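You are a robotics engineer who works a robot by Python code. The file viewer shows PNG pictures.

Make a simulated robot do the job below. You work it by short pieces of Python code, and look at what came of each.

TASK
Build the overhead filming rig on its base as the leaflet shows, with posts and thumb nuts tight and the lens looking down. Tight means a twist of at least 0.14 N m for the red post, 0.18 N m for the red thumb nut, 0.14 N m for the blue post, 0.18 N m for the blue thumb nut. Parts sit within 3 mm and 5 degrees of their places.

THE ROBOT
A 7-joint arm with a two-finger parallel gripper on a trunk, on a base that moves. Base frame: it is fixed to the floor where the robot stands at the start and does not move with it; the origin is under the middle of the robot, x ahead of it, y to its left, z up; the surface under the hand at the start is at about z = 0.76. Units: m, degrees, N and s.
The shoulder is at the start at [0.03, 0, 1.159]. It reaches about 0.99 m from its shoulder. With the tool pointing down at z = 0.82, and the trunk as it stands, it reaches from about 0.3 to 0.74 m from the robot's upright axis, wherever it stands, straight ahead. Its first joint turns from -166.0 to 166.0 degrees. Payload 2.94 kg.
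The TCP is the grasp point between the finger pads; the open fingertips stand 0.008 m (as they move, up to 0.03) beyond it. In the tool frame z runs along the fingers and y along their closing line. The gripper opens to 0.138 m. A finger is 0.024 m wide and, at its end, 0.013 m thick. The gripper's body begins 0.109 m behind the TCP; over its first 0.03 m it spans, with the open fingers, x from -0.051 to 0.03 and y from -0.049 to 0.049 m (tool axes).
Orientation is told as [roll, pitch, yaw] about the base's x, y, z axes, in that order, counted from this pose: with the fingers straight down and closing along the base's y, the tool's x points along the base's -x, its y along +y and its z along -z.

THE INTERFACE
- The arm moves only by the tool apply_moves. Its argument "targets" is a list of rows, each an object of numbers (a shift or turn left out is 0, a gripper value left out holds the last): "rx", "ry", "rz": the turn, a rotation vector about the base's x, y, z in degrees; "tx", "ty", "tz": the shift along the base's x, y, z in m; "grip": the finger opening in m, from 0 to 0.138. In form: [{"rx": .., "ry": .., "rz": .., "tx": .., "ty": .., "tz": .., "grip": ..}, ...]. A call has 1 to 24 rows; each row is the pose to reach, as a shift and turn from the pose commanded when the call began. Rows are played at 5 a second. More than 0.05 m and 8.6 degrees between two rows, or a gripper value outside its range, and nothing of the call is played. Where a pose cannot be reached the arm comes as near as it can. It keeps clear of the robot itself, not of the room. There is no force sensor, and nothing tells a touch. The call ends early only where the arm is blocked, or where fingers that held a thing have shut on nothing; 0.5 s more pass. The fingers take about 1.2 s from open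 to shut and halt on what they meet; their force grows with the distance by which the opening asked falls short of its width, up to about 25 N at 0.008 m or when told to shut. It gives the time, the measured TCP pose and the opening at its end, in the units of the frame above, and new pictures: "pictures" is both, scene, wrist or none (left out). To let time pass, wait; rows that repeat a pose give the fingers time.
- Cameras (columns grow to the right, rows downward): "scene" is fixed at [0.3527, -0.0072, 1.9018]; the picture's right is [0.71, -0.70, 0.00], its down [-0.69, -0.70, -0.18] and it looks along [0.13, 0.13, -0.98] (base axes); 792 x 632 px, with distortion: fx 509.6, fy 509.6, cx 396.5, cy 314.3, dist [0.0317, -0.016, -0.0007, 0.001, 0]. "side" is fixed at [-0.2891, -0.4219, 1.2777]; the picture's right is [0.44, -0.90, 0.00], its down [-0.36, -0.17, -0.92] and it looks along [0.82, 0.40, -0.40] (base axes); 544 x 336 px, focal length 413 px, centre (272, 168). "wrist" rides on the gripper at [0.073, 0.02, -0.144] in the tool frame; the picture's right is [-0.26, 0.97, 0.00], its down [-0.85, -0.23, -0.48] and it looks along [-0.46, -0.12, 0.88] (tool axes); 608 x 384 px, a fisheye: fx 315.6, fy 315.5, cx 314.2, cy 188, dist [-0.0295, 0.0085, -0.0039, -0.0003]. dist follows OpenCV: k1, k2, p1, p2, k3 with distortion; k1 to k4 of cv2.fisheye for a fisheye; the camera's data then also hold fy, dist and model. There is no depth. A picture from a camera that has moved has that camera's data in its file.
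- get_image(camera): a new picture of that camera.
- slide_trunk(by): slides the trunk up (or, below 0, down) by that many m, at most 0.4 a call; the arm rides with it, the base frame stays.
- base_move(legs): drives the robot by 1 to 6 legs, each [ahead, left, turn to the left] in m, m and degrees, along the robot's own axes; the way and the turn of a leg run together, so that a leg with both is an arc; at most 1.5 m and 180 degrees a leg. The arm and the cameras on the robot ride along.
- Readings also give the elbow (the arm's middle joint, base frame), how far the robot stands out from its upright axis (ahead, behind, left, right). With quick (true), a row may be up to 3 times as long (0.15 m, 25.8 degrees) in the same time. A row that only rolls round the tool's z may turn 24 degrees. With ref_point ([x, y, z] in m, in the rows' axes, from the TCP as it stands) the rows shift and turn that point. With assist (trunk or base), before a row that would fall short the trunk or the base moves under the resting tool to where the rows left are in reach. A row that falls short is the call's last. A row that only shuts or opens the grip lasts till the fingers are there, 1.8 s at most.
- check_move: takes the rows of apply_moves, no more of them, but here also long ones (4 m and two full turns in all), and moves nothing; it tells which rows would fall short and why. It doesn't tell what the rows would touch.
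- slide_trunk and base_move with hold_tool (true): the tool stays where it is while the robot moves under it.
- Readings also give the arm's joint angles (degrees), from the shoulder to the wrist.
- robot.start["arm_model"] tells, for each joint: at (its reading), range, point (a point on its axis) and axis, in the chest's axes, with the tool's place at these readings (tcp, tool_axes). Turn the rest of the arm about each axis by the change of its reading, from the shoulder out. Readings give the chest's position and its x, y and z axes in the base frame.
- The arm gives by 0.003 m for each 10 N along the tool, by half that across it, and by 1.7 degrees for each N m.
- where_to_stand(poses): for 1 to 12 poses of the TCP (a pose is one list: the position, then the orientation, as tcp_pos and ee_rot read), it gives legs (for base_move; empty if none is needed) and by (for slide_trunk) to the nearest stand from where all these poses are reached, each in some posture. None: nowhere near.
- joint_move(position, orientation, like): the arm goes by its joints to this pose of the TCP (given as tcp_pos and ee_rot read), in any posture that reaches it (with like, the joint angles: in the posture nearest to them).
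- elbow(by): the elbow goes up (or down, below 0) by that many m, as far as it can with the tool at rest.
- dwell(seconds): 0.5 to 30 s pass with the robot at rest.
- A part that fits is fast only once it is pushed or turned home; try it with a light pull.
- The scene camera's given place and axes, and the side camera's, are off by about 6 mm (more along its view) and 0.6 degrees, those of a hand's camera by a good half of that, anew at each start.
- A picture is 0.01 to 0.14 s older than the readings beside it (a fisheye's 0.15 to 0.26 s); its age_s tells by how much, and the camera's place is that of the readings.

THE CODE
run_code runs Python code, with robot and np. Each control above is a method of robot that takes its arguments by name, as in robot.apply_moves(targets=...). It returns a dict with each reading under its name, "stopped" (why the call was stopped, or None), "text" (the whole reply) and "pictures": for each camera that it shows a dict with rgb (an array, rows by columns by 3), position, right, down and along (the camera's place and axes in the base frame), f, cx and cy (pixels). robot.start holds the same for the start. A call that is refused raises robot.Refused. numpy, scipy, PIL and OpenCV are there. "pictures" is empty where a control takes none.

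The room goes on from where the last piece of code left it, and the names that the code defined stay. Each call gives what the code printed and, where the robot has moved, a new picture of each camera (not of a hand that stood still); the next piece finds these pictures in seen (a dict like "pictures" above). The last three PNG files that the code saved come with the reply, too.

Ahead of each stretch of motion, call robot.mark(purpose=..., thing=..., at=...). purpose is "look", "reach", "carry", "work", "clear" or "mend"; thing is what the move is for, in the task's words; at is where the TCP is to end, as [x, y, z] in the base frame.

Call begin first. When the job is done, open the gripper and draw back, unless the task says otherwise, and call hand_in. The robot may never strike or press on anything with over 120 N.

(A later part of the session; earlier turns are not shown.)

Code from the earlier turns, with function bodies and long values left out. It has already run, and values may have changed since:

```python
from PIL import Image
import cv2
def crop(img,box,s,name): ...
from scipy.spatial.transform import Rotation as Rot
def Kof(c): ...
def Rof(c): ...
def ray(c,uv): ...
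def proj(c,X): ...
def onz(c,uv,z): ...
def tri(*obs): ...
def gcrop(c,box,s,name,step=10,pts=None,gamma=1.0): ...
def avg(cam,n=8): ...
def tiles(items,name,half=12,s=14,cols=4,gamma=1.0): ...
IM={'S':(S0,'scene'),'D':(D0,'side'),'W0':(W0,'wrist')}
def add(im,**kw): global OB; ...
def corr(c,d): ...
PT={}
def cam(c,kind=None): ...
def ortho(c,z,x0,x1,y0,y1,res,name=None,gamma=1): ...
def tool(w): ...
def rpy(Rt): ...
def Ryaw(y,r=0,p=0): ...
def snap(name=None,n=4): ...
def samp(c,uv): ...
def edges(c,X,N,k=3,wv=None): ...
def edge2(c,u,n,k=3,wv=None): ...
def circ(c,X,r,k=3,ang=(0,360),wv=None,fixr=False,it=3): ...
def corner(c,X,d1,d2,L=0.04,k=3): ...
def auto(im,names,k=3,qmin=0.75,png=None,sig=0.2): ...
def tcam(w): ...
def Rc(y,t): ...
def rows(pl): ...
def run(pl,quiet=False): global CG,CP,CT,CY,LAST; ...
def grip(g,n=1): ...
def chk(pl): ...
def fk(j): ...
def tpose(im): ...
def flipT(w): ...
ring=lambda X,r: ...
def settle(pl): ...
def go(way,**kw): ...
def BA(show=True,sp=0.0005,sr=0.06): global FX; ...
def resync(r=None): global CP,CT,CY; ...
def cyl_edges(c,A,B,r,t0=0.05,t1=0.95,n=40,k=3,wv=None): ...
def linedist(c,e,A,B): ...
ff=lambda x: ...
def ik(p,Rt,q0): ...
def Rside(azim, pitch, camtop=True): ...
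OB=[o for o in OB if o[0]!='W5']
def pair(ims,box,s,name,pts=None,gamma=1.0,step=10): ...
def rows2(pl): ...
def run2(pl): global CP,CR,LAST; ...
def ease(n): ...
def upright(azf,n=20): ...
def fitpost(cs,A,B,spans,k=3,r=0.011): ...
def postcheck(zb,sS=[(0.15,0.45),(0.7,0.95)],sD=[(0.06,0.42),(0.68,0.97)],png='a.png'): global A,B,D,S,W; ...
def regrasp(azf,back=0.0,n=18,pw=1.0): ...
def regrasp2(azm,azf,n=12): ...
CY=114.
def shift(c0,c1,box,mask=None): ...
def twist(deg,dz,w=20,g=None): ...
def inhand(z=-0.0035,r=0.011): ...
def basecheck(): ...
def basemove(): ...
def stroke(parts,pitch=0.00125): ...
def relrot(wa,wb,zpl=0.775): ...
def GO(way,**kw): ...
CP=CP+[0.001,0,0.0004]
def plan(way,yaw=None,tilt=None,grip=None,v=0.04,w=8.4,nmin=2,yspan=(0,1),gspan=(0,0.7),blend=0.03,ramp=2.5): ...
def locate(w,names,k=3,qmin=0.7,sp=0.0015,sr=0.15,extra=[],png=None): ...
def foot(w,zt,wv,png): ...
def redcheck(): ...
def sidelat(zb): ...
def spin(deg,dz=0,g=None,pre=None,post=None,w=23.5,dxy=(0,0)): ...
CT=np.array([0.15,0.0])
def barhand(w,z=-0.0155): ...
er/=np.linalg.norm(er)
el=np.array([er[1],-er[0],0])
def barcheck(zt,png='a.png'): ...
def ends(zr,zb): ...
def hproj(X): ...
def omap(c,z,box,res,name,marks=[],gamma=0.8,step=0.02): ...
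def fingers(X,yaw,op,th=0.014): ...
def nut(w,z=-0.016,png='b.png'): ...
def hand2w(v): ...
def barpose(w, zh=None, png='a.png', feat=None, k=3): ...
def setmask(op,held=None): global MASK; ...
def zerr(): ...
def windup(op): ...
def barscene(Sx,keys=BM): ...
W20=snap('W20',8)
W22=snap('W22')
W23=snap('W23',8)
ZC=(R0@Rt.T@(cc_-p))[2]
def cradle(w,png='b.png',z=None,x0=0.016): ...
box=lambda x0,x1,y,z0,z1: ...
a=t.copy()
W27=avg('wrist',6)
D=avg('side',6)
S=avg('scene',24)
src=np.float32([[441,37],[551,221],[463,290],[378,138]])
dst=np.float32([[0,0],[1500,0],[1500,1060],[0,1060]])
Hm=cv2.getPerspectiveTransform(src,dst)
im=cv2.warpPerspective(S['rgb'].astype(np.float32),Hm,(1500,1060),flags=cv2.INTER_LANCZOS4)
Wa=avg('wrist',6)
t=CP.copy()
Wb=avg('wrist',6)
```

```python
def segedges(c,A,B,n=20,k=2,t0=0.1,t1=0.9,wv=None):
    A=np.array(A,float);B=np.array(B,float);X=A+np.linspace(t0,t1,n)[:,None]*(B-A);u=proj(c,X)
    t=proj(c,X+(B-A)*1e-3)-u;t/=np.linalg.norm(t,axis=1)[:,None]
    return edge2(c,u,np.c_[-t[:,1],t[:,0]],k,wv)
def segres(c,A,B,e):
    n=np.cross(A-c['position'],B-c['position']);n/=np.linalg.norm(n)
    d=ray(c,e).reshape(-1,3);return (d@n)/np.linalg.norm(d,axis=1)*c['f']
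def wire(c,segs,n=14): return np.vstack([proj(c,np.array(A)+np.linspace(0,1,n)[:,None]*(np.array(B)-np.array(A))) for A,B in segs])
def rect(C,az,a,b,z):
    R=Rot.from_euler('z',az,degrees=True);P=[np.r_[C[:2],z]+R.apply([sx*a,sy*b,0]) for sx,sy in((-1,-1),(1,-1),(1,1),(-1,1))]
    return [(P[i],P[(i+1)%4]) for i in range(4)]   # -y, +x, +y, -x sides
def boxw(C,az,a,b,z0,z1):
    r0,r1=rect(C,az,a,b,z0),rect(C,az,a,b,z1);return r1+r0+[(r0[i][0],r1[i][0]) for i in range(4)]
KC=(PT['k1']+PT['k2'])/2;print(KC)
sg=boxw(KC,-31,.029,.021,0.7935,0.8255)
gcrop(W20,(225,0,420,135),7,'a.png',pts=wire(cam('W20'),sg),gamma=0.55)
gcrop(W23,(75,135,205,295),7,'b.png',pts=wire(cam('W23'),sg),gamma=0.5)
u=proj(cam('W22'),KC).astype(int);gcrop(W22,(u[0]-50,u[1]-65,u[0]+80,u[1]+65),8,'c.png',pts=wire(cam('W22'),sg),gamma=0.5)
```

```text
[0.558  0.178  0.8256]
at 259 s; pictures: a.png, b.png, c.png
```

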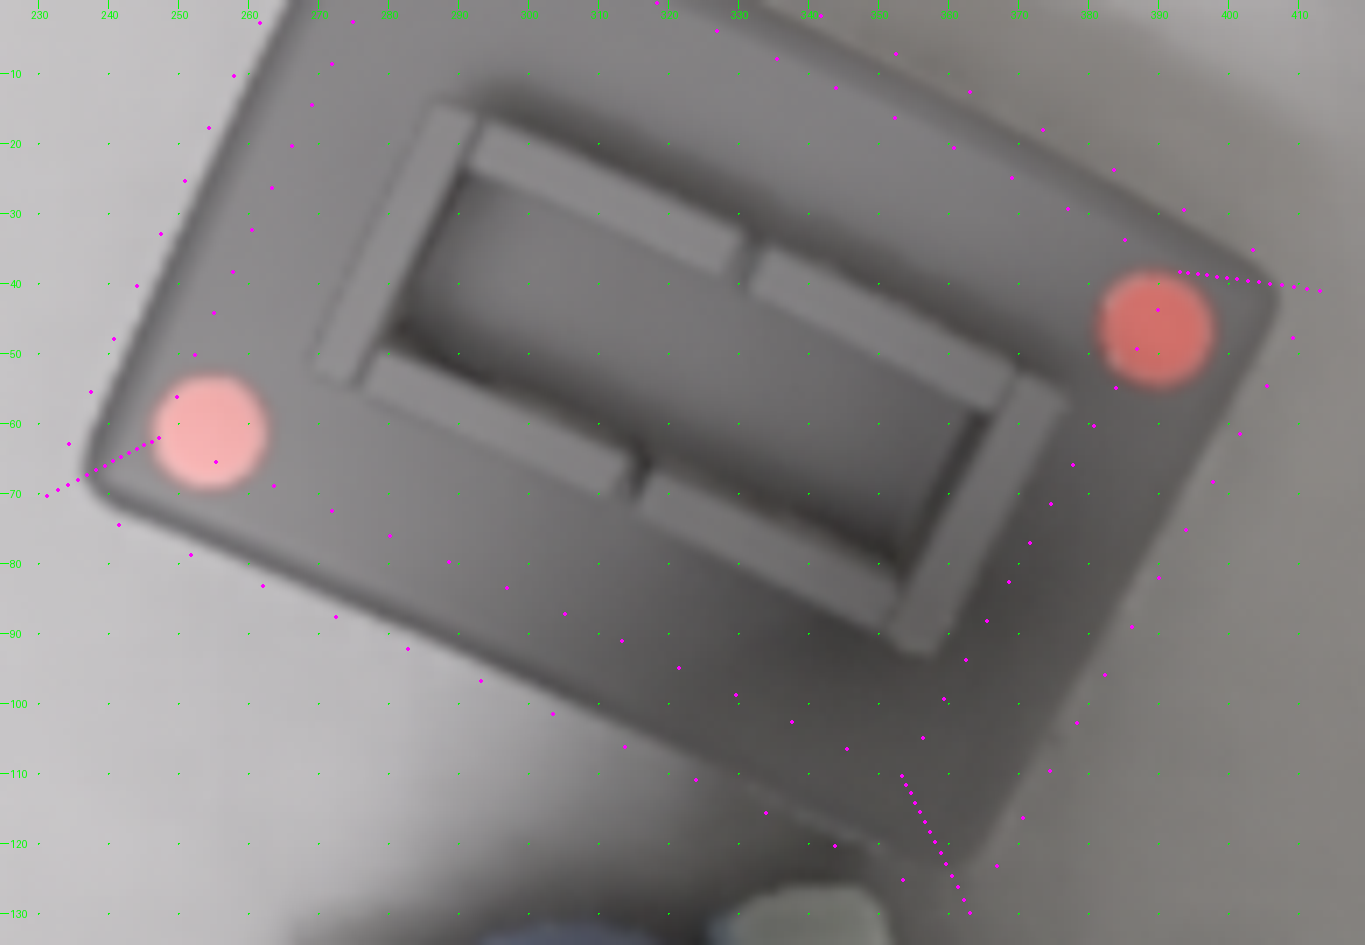

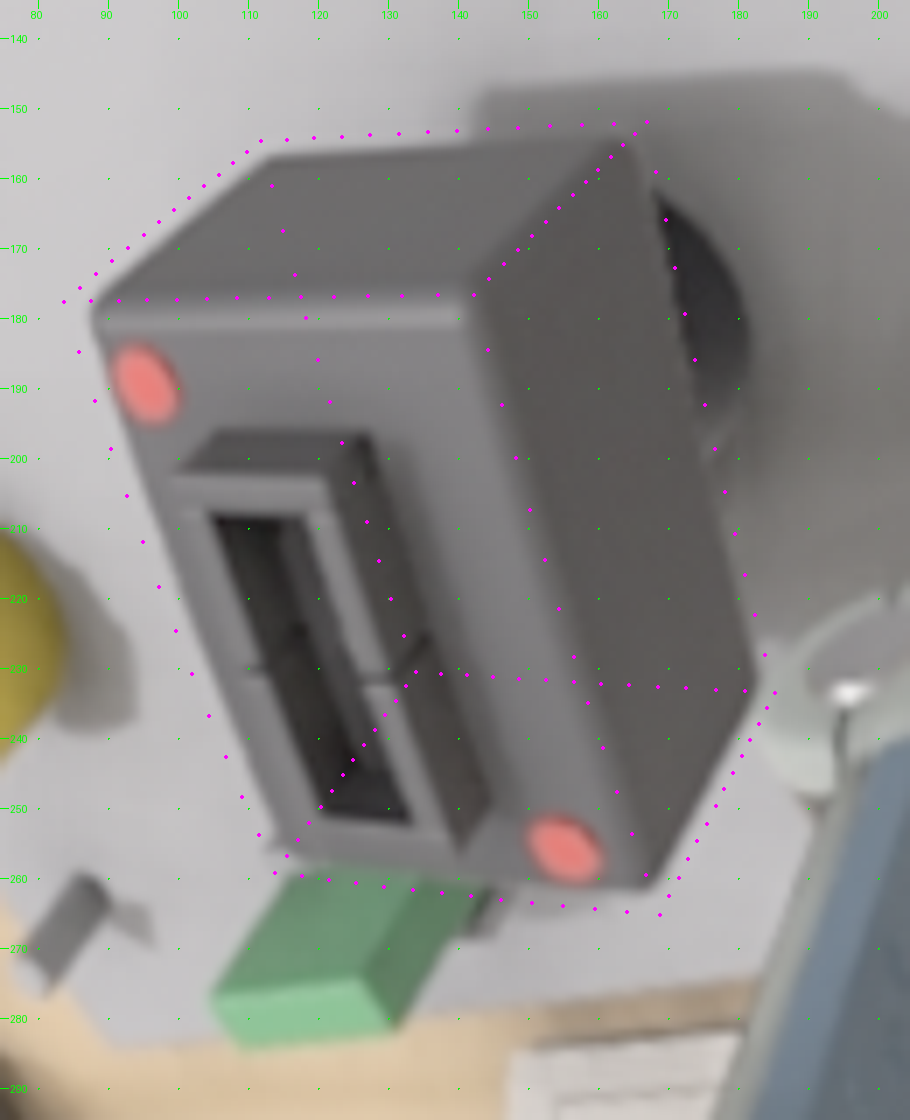

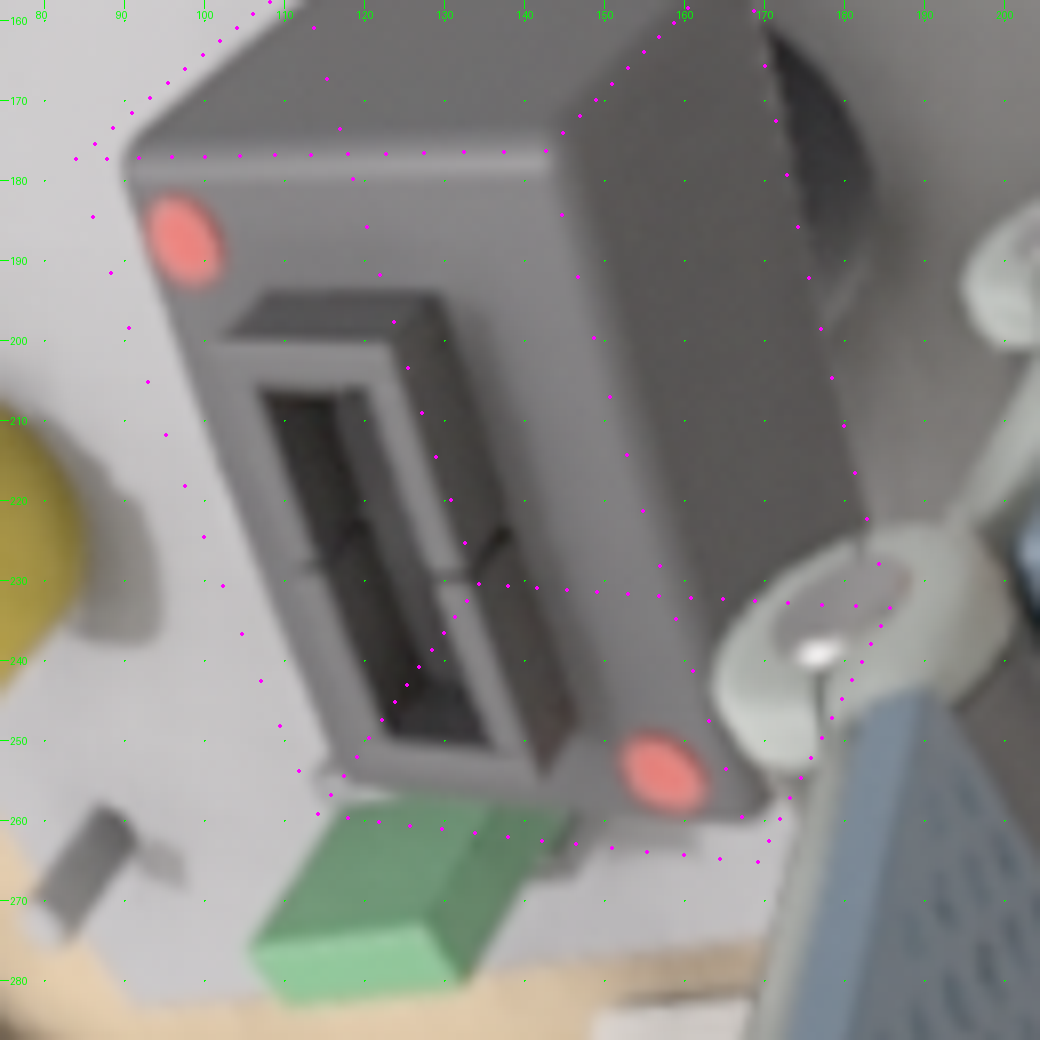

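```python
p0=CP.copy();p0[2]=1.042
robot.mark(purpose='clear',thing='cradle',at=[float(p0[0]),float(p0[1]),1.09])
run([(p0,CY,CT,0.068)])
tg=np.array([KC[0],KC[1],0.840])
robot.mark(purpose='reach',thing='camera',at=[float(KC[0]),float(KC[1]),0.8375])
GO([[p0[0],p0[1],1.095],[0.548,0.06,1.095],[tg[0],tg[1],0.96],tg],yaw=-30.6,yspan=(0.15,0.8),v=0.048,blend=0.04,ramp=3)
W28=snap('W28',6);H=flipT(W28)
KH=[]
for n in('k1','k2'):
    f=circ(cam('W28'),PT[n],0.003,4,wv=(-1,0.5,0.5));print(n,f['X'],f['q'],f['r']);KH.append(f['X'])
print((KH[0]+KH[1])/2)
gcrop(W28,(200,60,440,260),5,'a.png',pts=wire(cam('W28'),boxw(KC,-30.6,.028,.020,0.7935,0.8255)),gamma=0.6)
```

```text
t 259.6 cmd [ 0.4982 -0.2134  1.042 ] -108.9 err cam [-1.7 -1.7  1.5] [ 0.13  0.12 -0.03] read [-0.6 -1.2 -0.9] [-0.1, 0.1, -108.9] open 0.0683 j [17.8, 35.2, -33.8, 87.0, 20.9, 64.4, 52.9] trunk 0.075
18 rows
t 263.4 cmd [0.558 0.178 0.84 ] -30.6 err cam [-0.7 -1.4  0.2] [-0.02  0.16  0.05] read [ 1.7  0.6 -2. ] [0.0, 0.2, -30.6] open 0.0683 j [-11.3, 43.2, -8.6, 107.9, 11.9, 29.8, 25.1] trunk 0.075
tool [0.5573 0.1766 0.8402] [ -0.1    0.13 -30.55]
k1 [0.5298 0.1784 0.8256] 1.0 0.0030486879181772625
k2 [0.5809 0.1801 0.8256] 1.0 0.003056734677978115
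[0.5554 0.1793 0.8256]
at 263 s; pictures: scene, wrist, side, a.png
```

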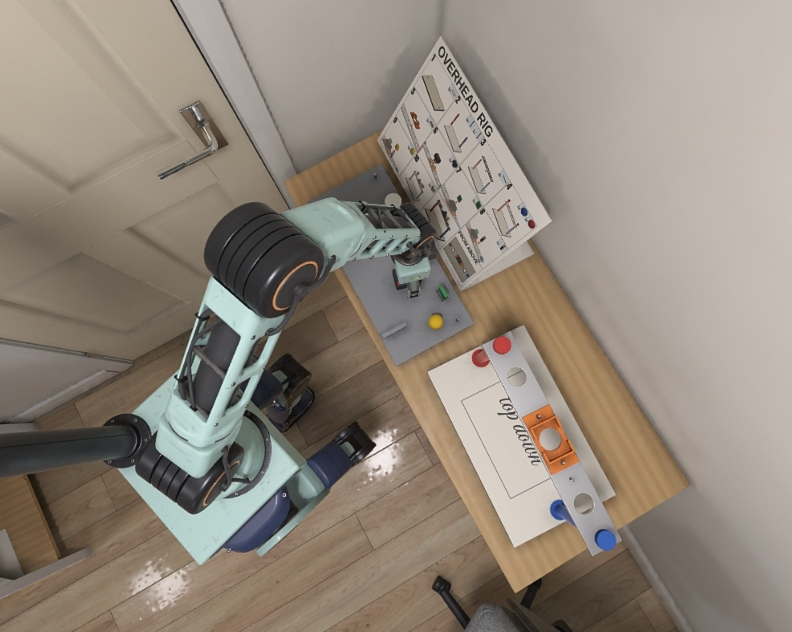

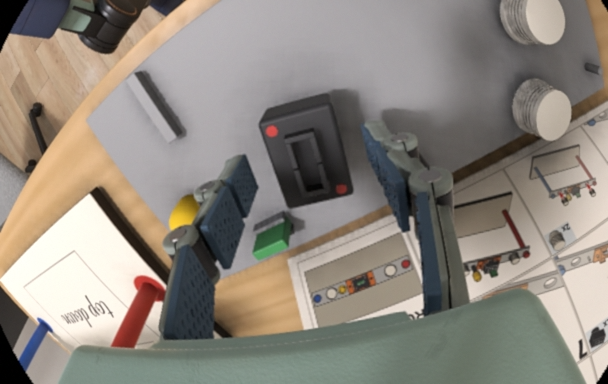

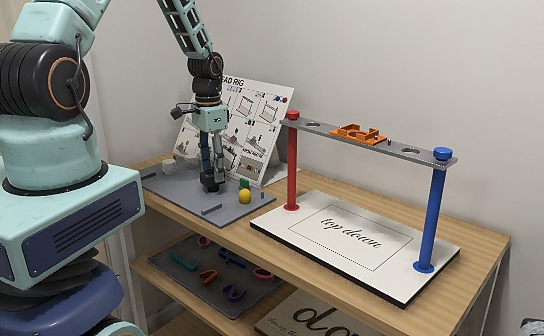

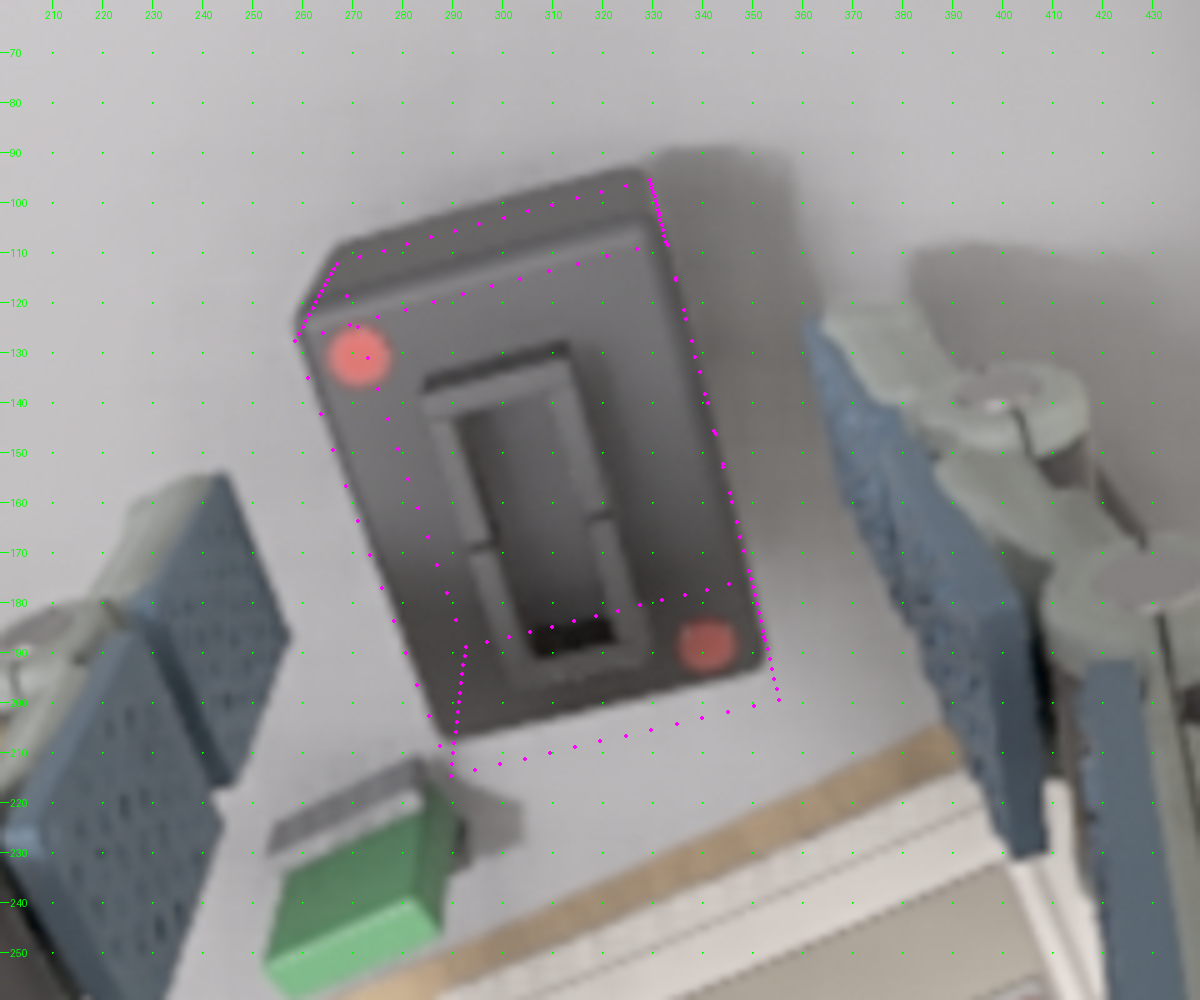

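```python
S28=avg('scene',12);D28=avg('side',12)
auto('W28',['k1','k2','L2','cNL','qNL','qFL','qNR'],k=4,png='a.png')
auto('W23',['k1','k2','L1'],k=4)
print([(o[0],o[1]) for o in OB if o[1] in('k1','k2')])
BA(show=['k1','k2','L1','L2','mic'])
print(np.linalg.norm(PT['k1']-PT['k2']))
gcrop(W28,(240,200,310,270),14,'b.png',step=5,gamma=0.7)
gcrop(W23,(95,245,160,295),14,'c.png',step=5,gamma=0.7)
```

```text
W28 k1 [-1.5 -4.2] r0.0031 q1.00 | W28 k2 [-2.1 -4.5] r0.0030 q0.87 | W28 L2 [-3.3 -3.1] r0.0187 q0.92 | W28 cNL [ 0.3 -3.3] r0.0000 q1.00 | Traceback (most recent call last):
  File "code98", line 2, in <module>
    auto('W28',['k1','k2','L2','cNL','qNL','qFL','qNR'],k=4,png='a.png')
    ~~~~^^^^^^^^^^^^^^^^^^^^^^^^^^^^^^^^^^^^^^^^^^^^^^^^^^^^^^^^^^^^^^^^
  File "code8", line 54, in auto
    f=circ(c,PT[n],CIR[n],k,wv=WV.get(n)) if n in CIR else corner(c,PT[n],PT[COR[n][0]]-PT[n],PT[COR[n][1]]-PT[n],k=k)
                                                                             ~~~^^^
KeyError: 'qNL'
at 263 s; pictures: none, as the robot has not moved
```

```python
auto('W28',['k1','k2','L2','cNL'],k=5,png='a.png')
auto('W23',['k1','k2','L1'],k=4)
print([(o[0],o[1]) for o in OB if o[1] in('k1','k2')])
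BA(show=['k1','k2','L1','L2','mic'],sp=0.0008,sr=0.1)
print(np.linalg.norm(PT['k1']-PT['k2']))
gcrop(W28,(240,200,310,270),14,'b.png',step=5,gamma=0.7)
gcrop(W23,(95,245,160,295),14,'c.png',step=5,gamma=0.7)
```

```text
W28 k1 [-1.5 -4.2] r0.0031 q1.00 | W28 k2 [-2.1 -4.5] r0.0030 q0.87 | W28 L2 [-3.3 -3.1] r0.0187 q0.90 | W28 cNL [ 0.3 -3.3] r0.0000 q1.00 | 
W23 k1 [-0.2  0.6] r0.0030 q0.93 | W23 k2 [-0.3  0.7] r0.0031 q0.98 | W23 L1 [0.2 0.4] r0.0191 q0.88 | 
[('D', 'k1'), ('W1', 'k1'), ('W1', 'k2'), ('S', 'k1'), ('S', 'k2'), ('W2', 'k1'), ('W2', 'k2'), ('W3', 'k1'), ('W3', 'k2'), ('W4', 'k2'), ('W9', 'k1'), ('W9', 'k2'), ('W10', 'k2'), ('W20', 'k1'), ('W20', 'k2'), ('W28', 'k1'), ('W28', 'k2'), ('W23', 'k1'), ('W23', 'k2')]
cost 61.9 576
wrist [3.47 3.1  2.83] [-0.06  0.25  0.12] sd [0.2 0.5 1.2] [0.06 0.05 0.05]
 dp W10 [-0.22 -0.03 -0.3 ] [-0.    0.05  0.05]
 dp W17 [ 0.36 -0.12  0.02] [-0.03  0.    0.04]
 dp W20 [-0.65 -0.12 -0.63] [-0.    0.02  0.  ]
 dp W23 [-0.14  0.02 -0.51] [ 0.01  0.02 -0.01]
 dp W28 [ 1.45 -0.31  2.72] [-0.   -0.08  0.05]
L1 [0.5974 0.3594 0.8112] [0.4 0.4 1.3]
L2 [0.6599 0.3247 0.8112] [0.5 0.4 1.3]
k1 [0.5319 0.1772 0.8256] [0.3 0.3 1.2]
k2 [0.5839 0.1789 0.8257] [0.3 0.3 1.2]
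mic [0.6271 0.2166 0.8269] [0.4 0.4 1.2]
0.052048541924885235
at 263 s; pictures: a.png, b.png, c.png
```

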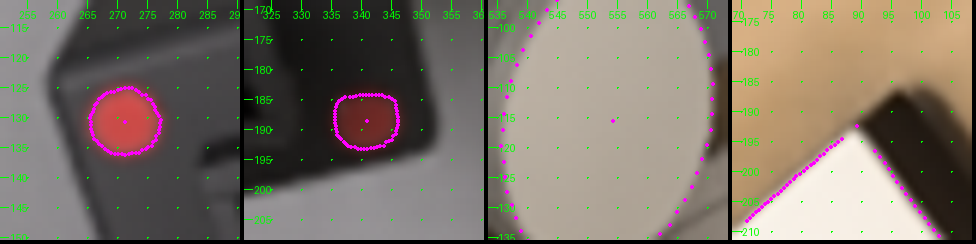

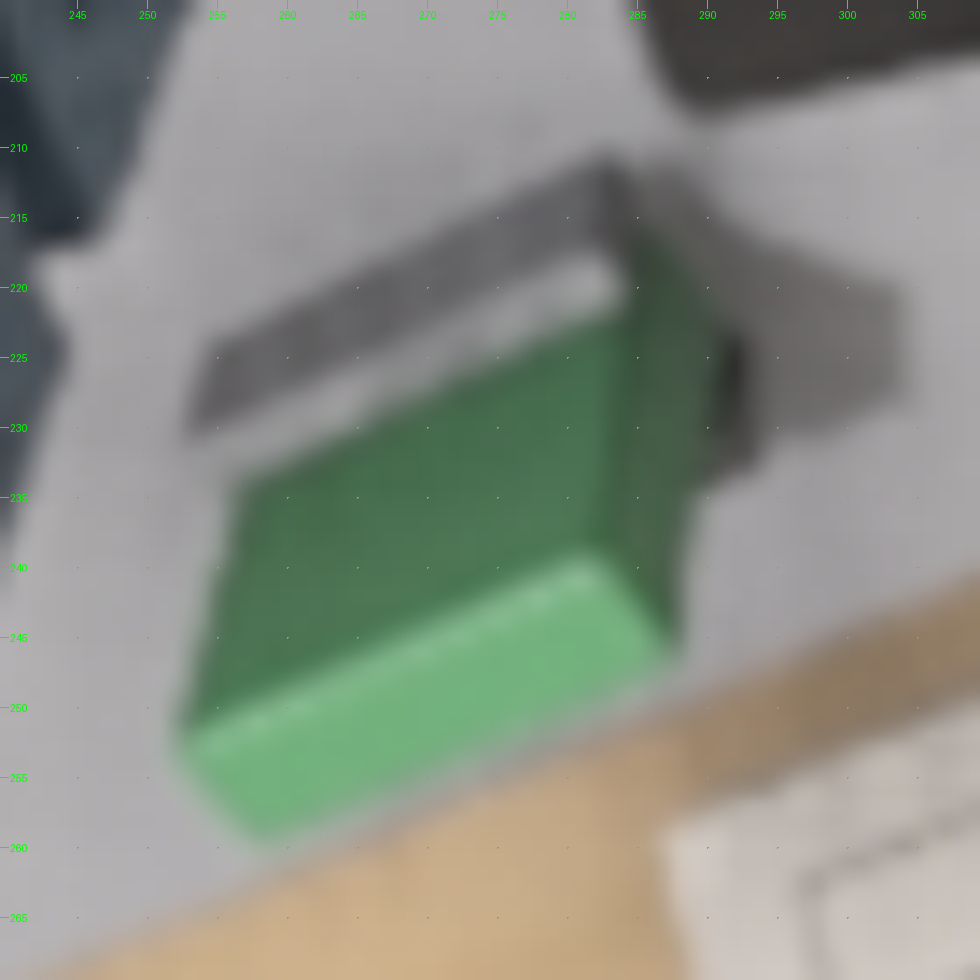

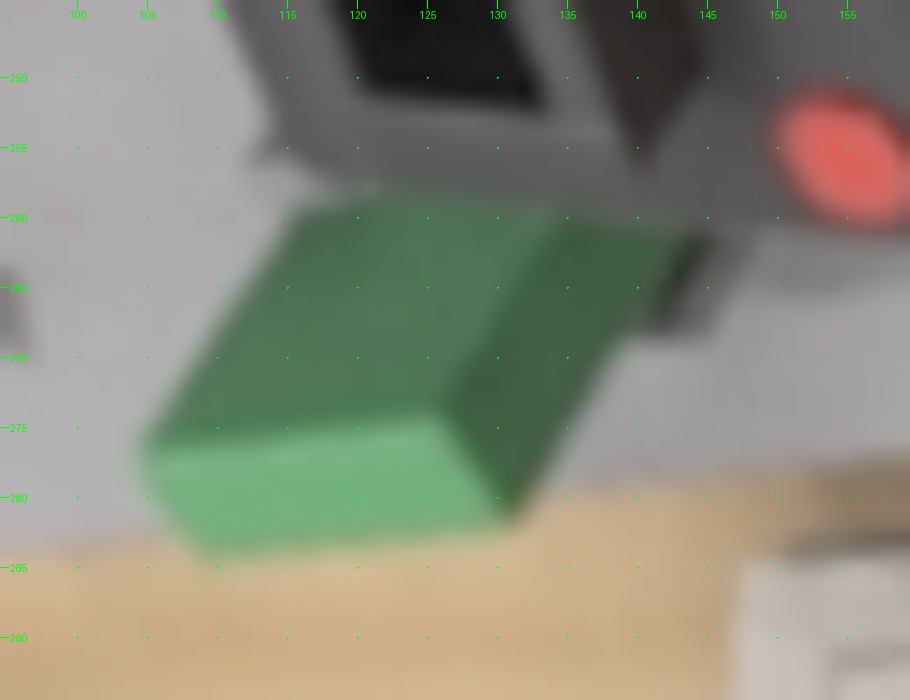

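```python
def dots(w,z0=-0.012,x0=0.,y0=0.,png=None):
    H=flipT(w);U=[];E=[]
    for s in(-1,1):
        f=circ(H,[x0+s*0.022,y0+s*0.014,z0],0.003,5,wv=(-1,0.5,0.5));U.append(f['uv']);E.append(f['e'])
    from scipy.optimize import brentq
    z=brentq(lambda z:np.linalg.norm(onz(H,U[0],z)-onz(H,U[1],z))-0.05215,-0.2,0.05)
    A,B=onz(H,U[0],z),onz(H,U[1],z);C=(A+B)/2;az=np.degrees(np.arctan2(*(B-A)[1::-1]))-32.47
    print('dots centre (hand) mm',(C*1000).round(2),'az',round(az,2),np.round(U,2).tolist())
    if png: gcrop(w,(200,60,440,260),5,png,pts=np.vstack(E+[wire(H,boxw(C,az,.028,.020,z-0.032,z))]),gamma=0.6)
    return C,az
C,az=dots(W28,-0.017)
t=CP+hand2w([C[0],C[1],0]);t[2]=0.8365
run([(t,CY,CT,0.048),(t,CY,CT,0.0)])
Wa=avg('wrist',4);dots(Wa)
robot.mark(purpose='carry',thing='camera',at=[0.493,-0.228,1.056])
run([(t+[0,0,dz],CY,CT,0.0) for dz in(0.004,0.014,0.026,0.030)])
W29=snap('W29',6);KCH,KAZ=dots(W29,png='a.png')
```

```text
dots centre (hand) mm [ -1.8    1.01 -17.3 ] az -0.18 [[271.33, 130.78], [340.94, 188.63]]
t 264.5 cmd [0.5569 0.1798 0.8365] -30.6 err cam [ 0.5 -1.5  0.9] [ 0.03  0.01 -0.03] read [ 0.8  0.4 -1.2] [0.1, 0.2, -30.6] open 0.0419 j [-11.4, 43.5, -8.3, 108.2, 12.1, 29.2, 25.2] trunk 0.075
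dots centre (hand) mm [  0.35   0.17 -11.07] az 0.06 [[269.5, 138.84], [341.34, 197.34]]
t 265.6 cmd [0.5569 0.1798 0.8665] -30.6 err cam [-0.5 -0.3 -0.9] [0.1  0.09 0.07] read [ 0.9 -1.2 -2.3] [0.0, 0.2, -30.6] open 0.0419 j [-12.3, 39.6, -9.4, 108.7, 11.3, 32.6, 25.9] trunk 0.075
tool [0.5565 0.1795 0.8656] [  0.04   0.13 -30.53]
dots centre (hand) mm [  0.32   0.18 -10.97] az 0.05 [[269.49, 138.83], [341.36, 197.38]]
at 266 s; pictures: scene, wrist, side, a.png
```

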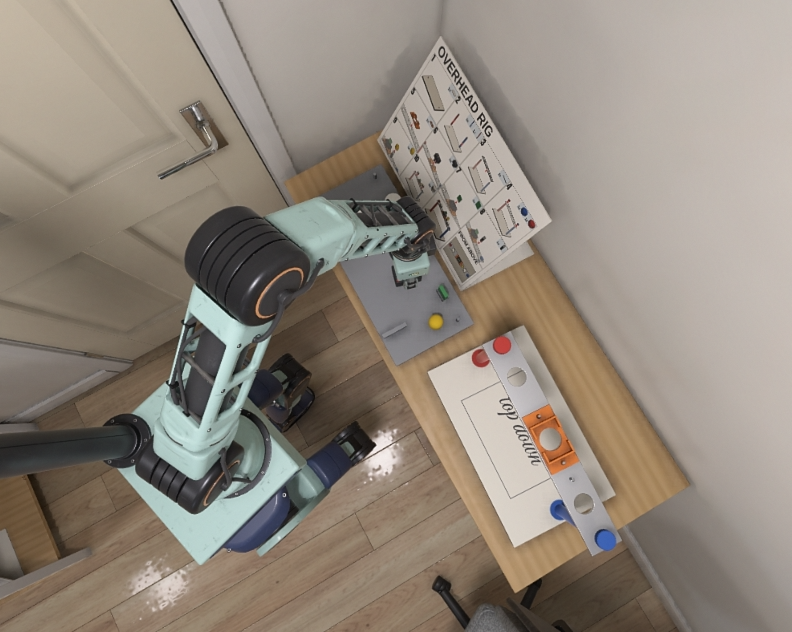

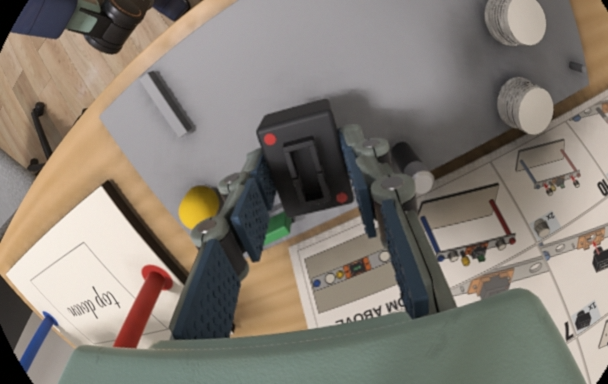

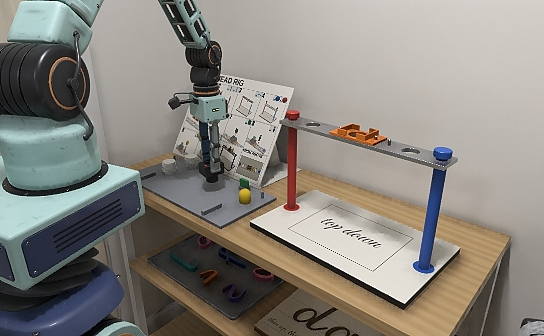

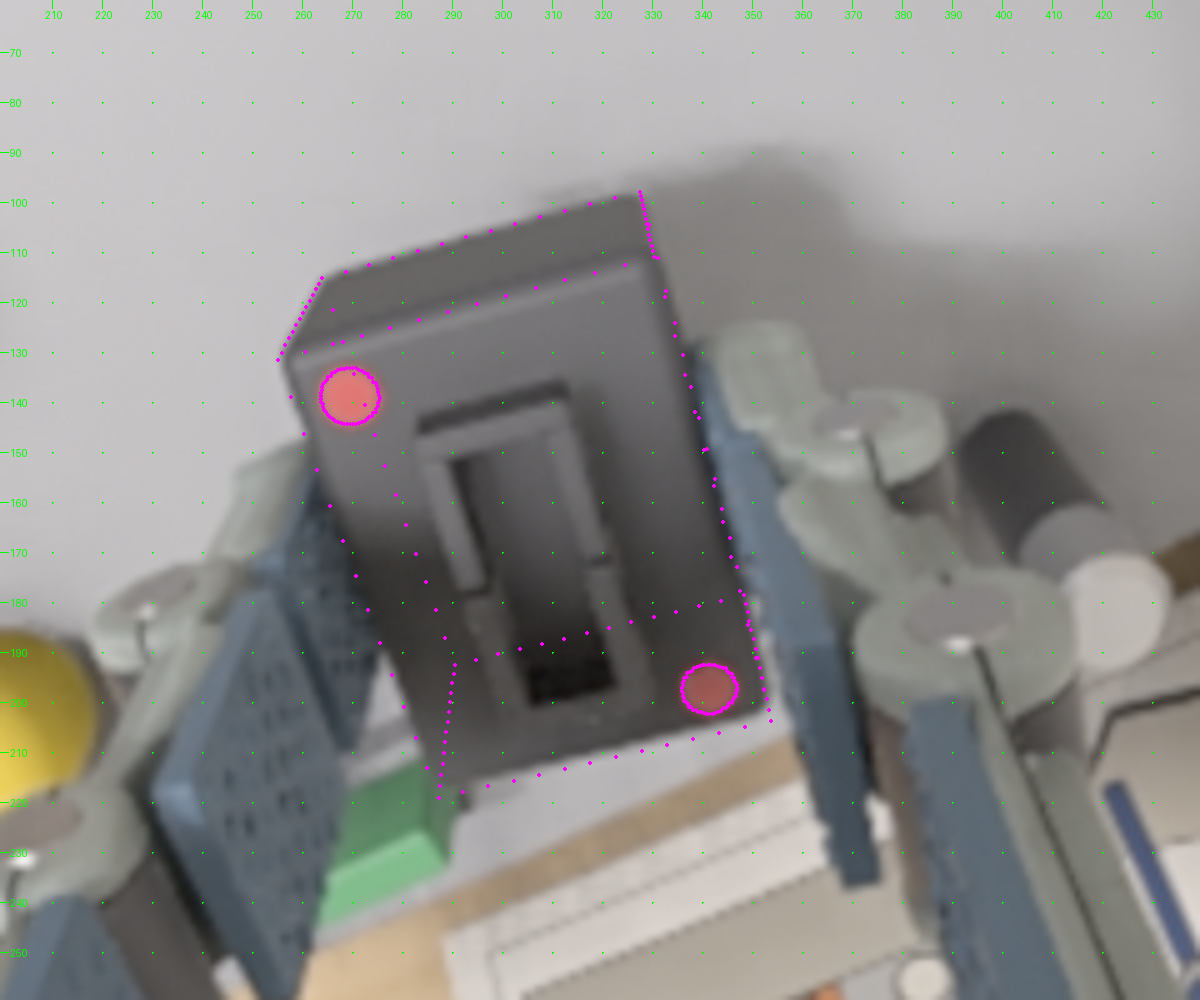

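```python
CC=np.array([0.4982,-0.2134,0])-er*0.0157; YB=-108.9
t=CC-Rot.from_euler('z',YB,degrees=True).apply([KCH[0],KCH[1],0]);t[2]=1.083
GO([[CP[0],CP[1],0.98],[0.548,0.07,1.118],[t[0],t[1],1.118],t],yaw=YB,grip=0.0,gspan=(0,1),yspan=(0.15,0.82),v=0.04,ramp=4.5,blend=0.04)
W30=snap('W30',6);KCH,KAZ=dots(W30)
setmask(0.042,np.vstack([box(-0.029,0.029,0.021,-0.044,-0.002),box(-0.054,0.054,0.025,-0.078,-0.06)]))
ph,Rh,cc=barpose(W30)
print(((ph+Rh@(KCH+[0,0,-0.055]))*1000).round(2))
```

```text
21 rows
t 270.0 cmd [ 0.4931 -0.2279  1.083 ] -108.9 err cam [-1.4 -1.7  0.3] [-0.06  0.03  0.21] read [ 0.8 -0.7 -0.3] [0.0, -0.1, -108.7] open 0.0419 j [18.0, 34.2, -37.0, 82.2, 21.1, 70.5, 51.5] trunk 0.075
tool [ 0.4917 -0.2296  1.0833] [  -0.01   -0.06 -108.69]
dots centre (hand) mm [  0.29   0.18 -10.83] az -0.07 [[269.5, 138.8], [341.29, 197.53]]
bar edges [('c', (-0.116, 0.0163), 13, -0.09), ('x', -0.028, 43, -0.01), ('x', 0.028, 26, 0.0)]
TCP in bar frame (lat,along,z) mm [ 0.48 -1.94 77.56] reading [-0.58 -2.4  77.29] tilt [ 0.02 -0.05] yaw -90.02
[ 0.67 -2.29 11.73]
at 270 s; pictures: scene, wrist, side, a.png
```

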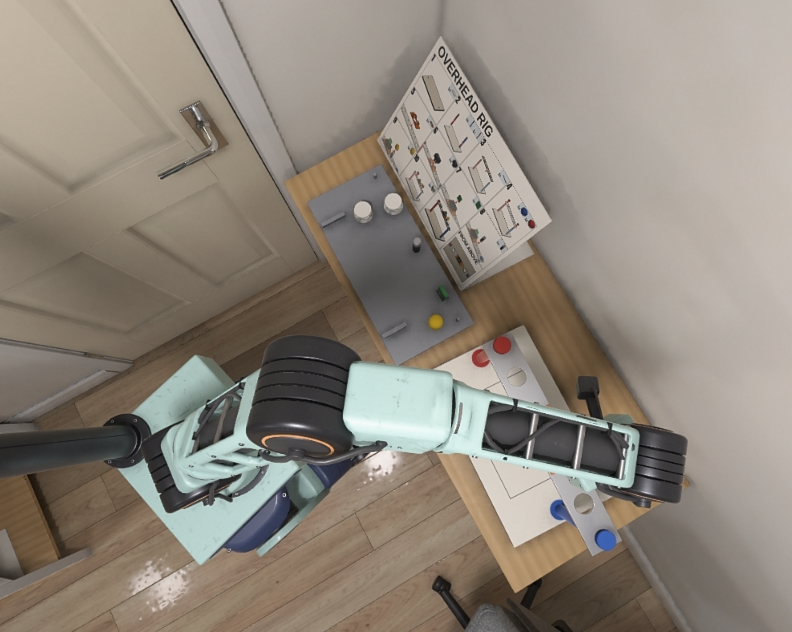

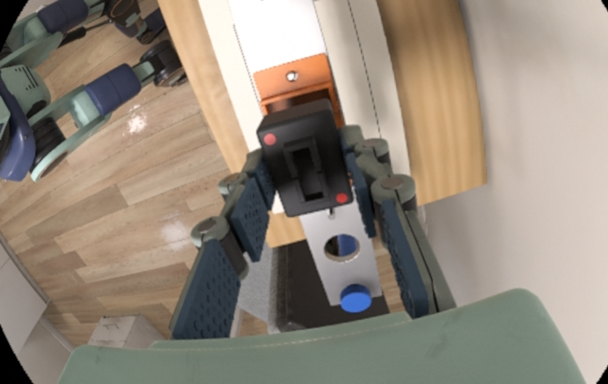

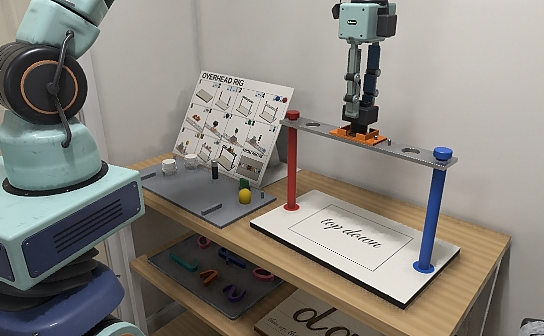

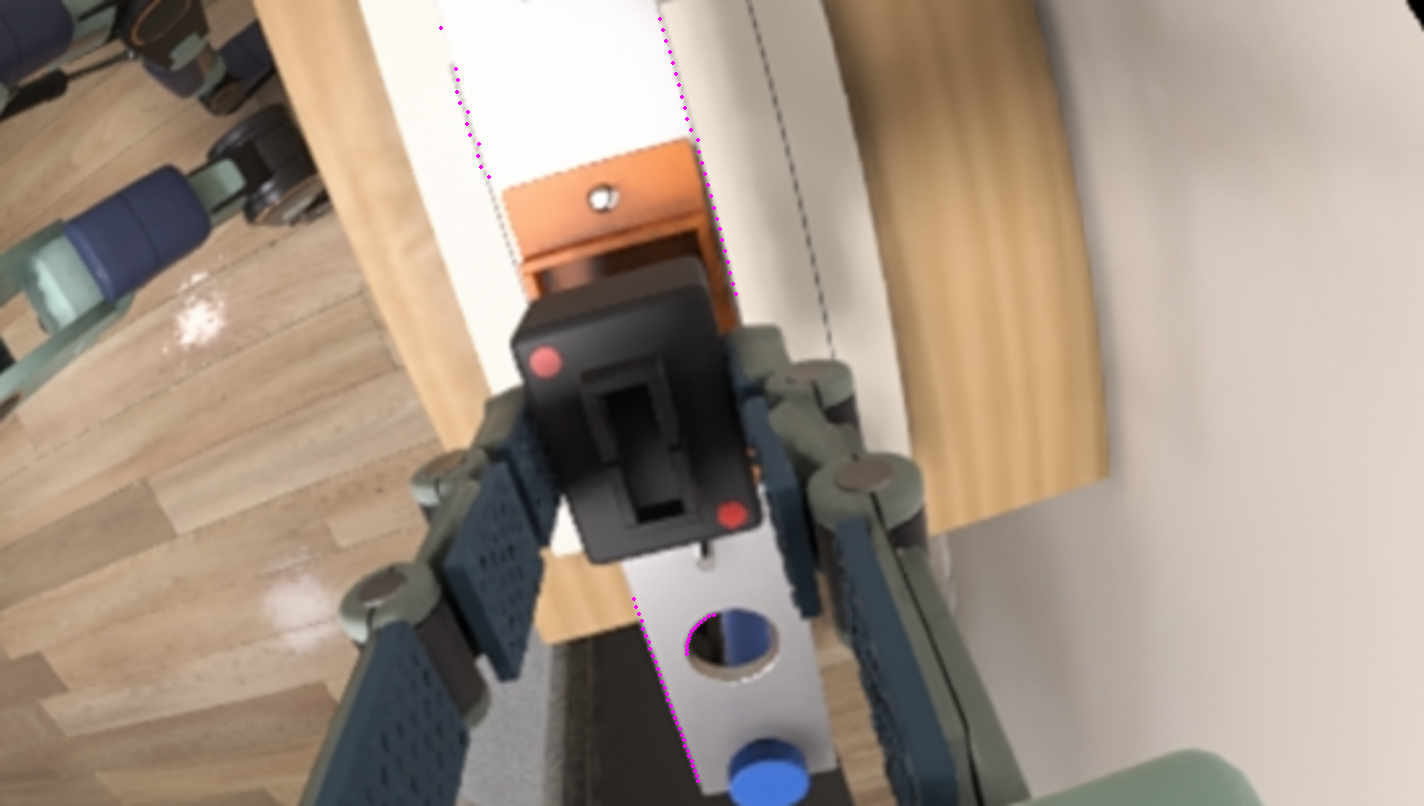

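```python
def credge(w,x0,y0,z,png=None):
    H=flipT(w);o=[];E=[]
    for A,B,ax in(([-.052,-.022,0],[-.052,.022,0],0),([-.051,-.026,0],[-.035,-.026,0],1),([-.051,.026,0],[-.035,.026,0],1),([-.0295,-.018,.011],[-.0295,.018,.011],0)):
        O=np.array([x0,y0,z]);e=segedges(H,O+A,O+B,k=2.5);Q=onz(H,e,z+A[2]);E.append(e)
        o.append(np.median(Q[:,ax])); 
        if ax==0: o.append(-np.degrees(np.polyfit(Q[:,1],Q[:,0],1)[0])/1000)
    print('end x, az, y-, y+, wall inner x, az',(np.array(o)*1000).round(2))
    if png: gcrop(w,(235,40,365,170),8,png,pts=np.vstack(E),gamma=0.7)
    return np.array(o)
o0=credge(W27,0.0158,0,ZC)
o1=credge(W30,-0.0024,0,-0.0716,'a.png')
D=avg('side',8);gcrop(D,(315,85,405,155),12,'b.png',step=5,gamma=0.6)
```

```text
end x, az, y-, y+, wall inner x, az [-36.66   0.04 -25.46  27.08 -13.64  -0.06]
end x, az, y-, y+, wall inner x, az [-53.06   0.05 -25.05  27.55 -30.82  -0.35]
at 270 s; pictures: a.png, b.png
```

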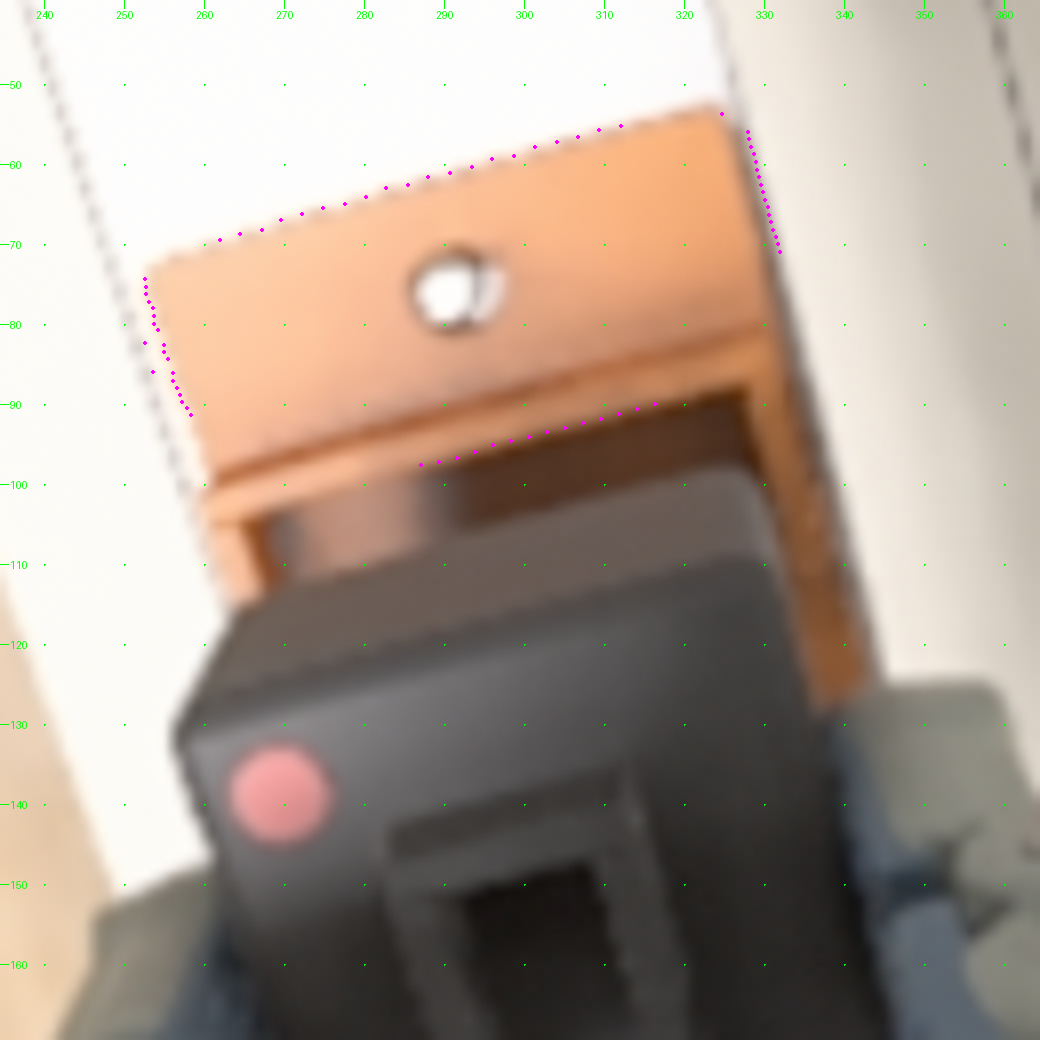

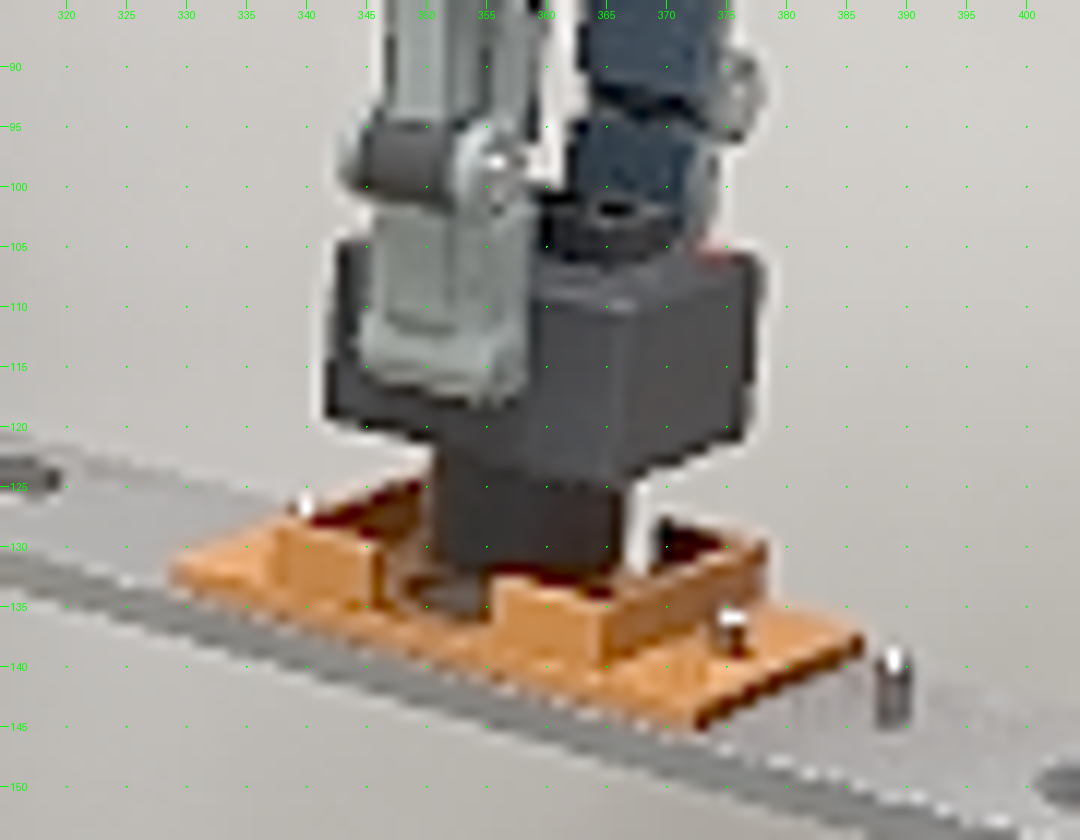

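```python
t=CP+hand2w([-0.0014,0.0003,0]);a=t.copy();a[2]=1.079;b=t.copy();b[2]=1.070;t[2]=1.068
run([(a,CY,CT,0.0),(b,CY,CT,0.0),(t,CY,CT,0.0)]);print(zerr())
W31=avg('wrist',6);KCH,KAZ=dots(W31)
setmask(0.042,np.vstack([box(-0.029,0.029,0.021,-0.044,-0.002),box(-0.054,0.054,0.025,-0.063,-0.045)]))
ph,Rh,cc=barpose(W31,png=None)
o1=credge(W31,0,0,-ph[2]+0.006,'a.png');print((o1-o0)*1000+[15.6,0,0,0,15.6,0])
```

```text
t 271.0 cmd [ 0.4938 -0.2267  1.068 ] -108.9 err cam [-0.7 -0.8 -0. ] [-0.05 -0.12  0.18] read [ 1.2  0.6 -0.5] [0.1, -0.1, -108.7] open 0.0419 j [17.8, 34.9, -36.6, 83.7, 21.6, 68.4, 51.3] trunk 0.075
-0.0002697070735040441
dots centre (hand) mm [  0.32   0.17 -10.88] az -0.08 [[269.52, 138.81], [341.28, 197.53]]
bar edges [('c', (-0.116, 0.0163), 13, 0.0), ('x', -0.028, 33, -0.11), ('x', 0.028, 25, 0.19)]
TCP in bar frame (lat,along,z) mm [ 0.3   2.02 63.55] reading [-0.    0.07 61.96] tilt [0.08 0.15] yaw -89.81
Traceback (most recent call last):
  File "code103", line 6, in <module>
    o1=credge(W31,0,0,-ph[2]+0.006,'a.png');print((o1-o0)*1000+[15.6,0,0,0,15.6,0])
  File "code102", line 4, in credge
    O=np.array([x0,y0,z]);e=segedges(H,O+A,O+B,k=2.5);Q=onz(H,e,z+A[2]);E.append(e)
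                                                        ~~~^^^^^^^^^^^^
  File "code2", line 24, in onz
    d=ray(c,uv); p=np.array(c['position'])
  File "code2", line 14, in ray
    n=n.reshape(-1,2); d=np.c_[n,np.ones(len(n))]@Rof(c)
      ^^^^^^^^^
AttributeError: 'NoneType' object has no attribute 'reshape'
at 271 s; pictures: scene, wrist, side
```

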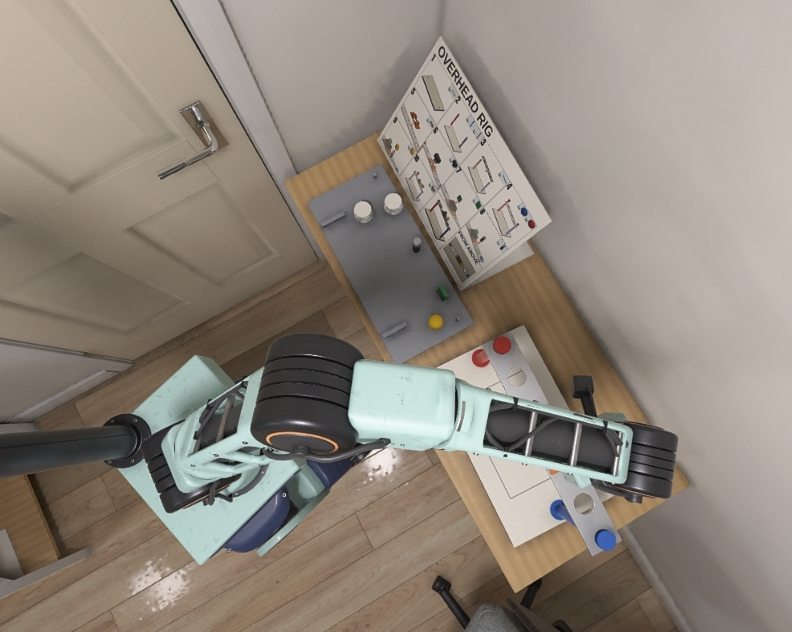

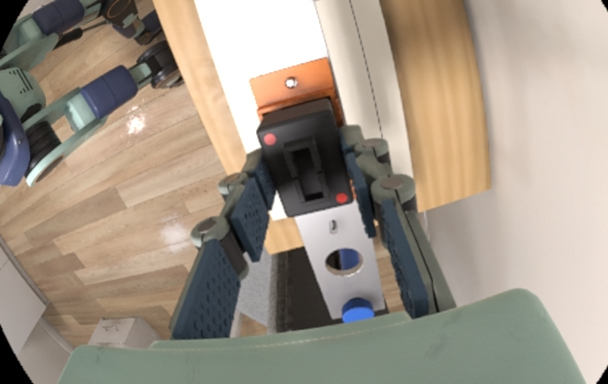

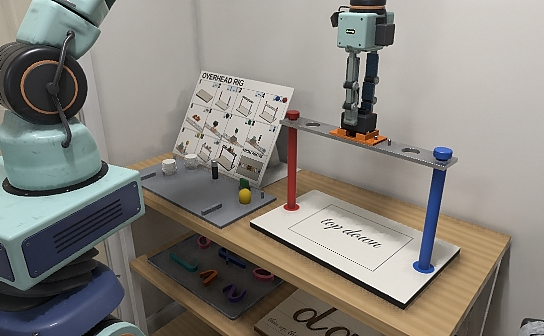

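```python
def credge(w,x0,y0,z,png=None):
    H=flipT(w);o=[];E=[]
    for A,B,ax in(([-.052,-.022,0],[-.052,.022,0],0),([-.051,-.026,0],[-.035,-.026,0],1),([-.051,.026,0],[-.035,.026,0],1),([-.0295,-.018,.011],[-.0295,.018,.011],0)):
        O=np.array([x0,y0,z]);e=segedges(H,O+A,O+B,k=4)
        if len(e)<3: o+=[np.nan]*(2-ax);continue
        Q=onz(H,e,z+A[2]);E.append(e)
        o.append(np.median(Q[:,ax])); 
        if ax==0: o.append(-np.degrees(np.polyfit(Q[:,1],Q[:,0],1)[0])/1000)
    print('end x, az, y-, y+, wall inner x, az',(np.array(o)*1000).round(2))
    if png: gcrop(w,(235,40,365,170),8,png,pts=np.vstack(E),gamma=0.7)
    return np.array(o)
o1=credge(W31,0.001,0,-0.057,'a.png');print((o1-o0)*1000+[15.6,0,0,0,15.6,0])
D=avg('side',8);gcrop(D,(315,85,405,155),12,'b.png',step=5,gamma=0.6)
```

```text
end x, az, y-, y+, wall inner x, az [-51.07  -0.07 -25.44  27.76 -28.72  -0.11]
[ 1.1952 -0.1082  0.0234  0.6852  0.5201 -0.0524]
at 271 s; pictures: a.png, b.png
```

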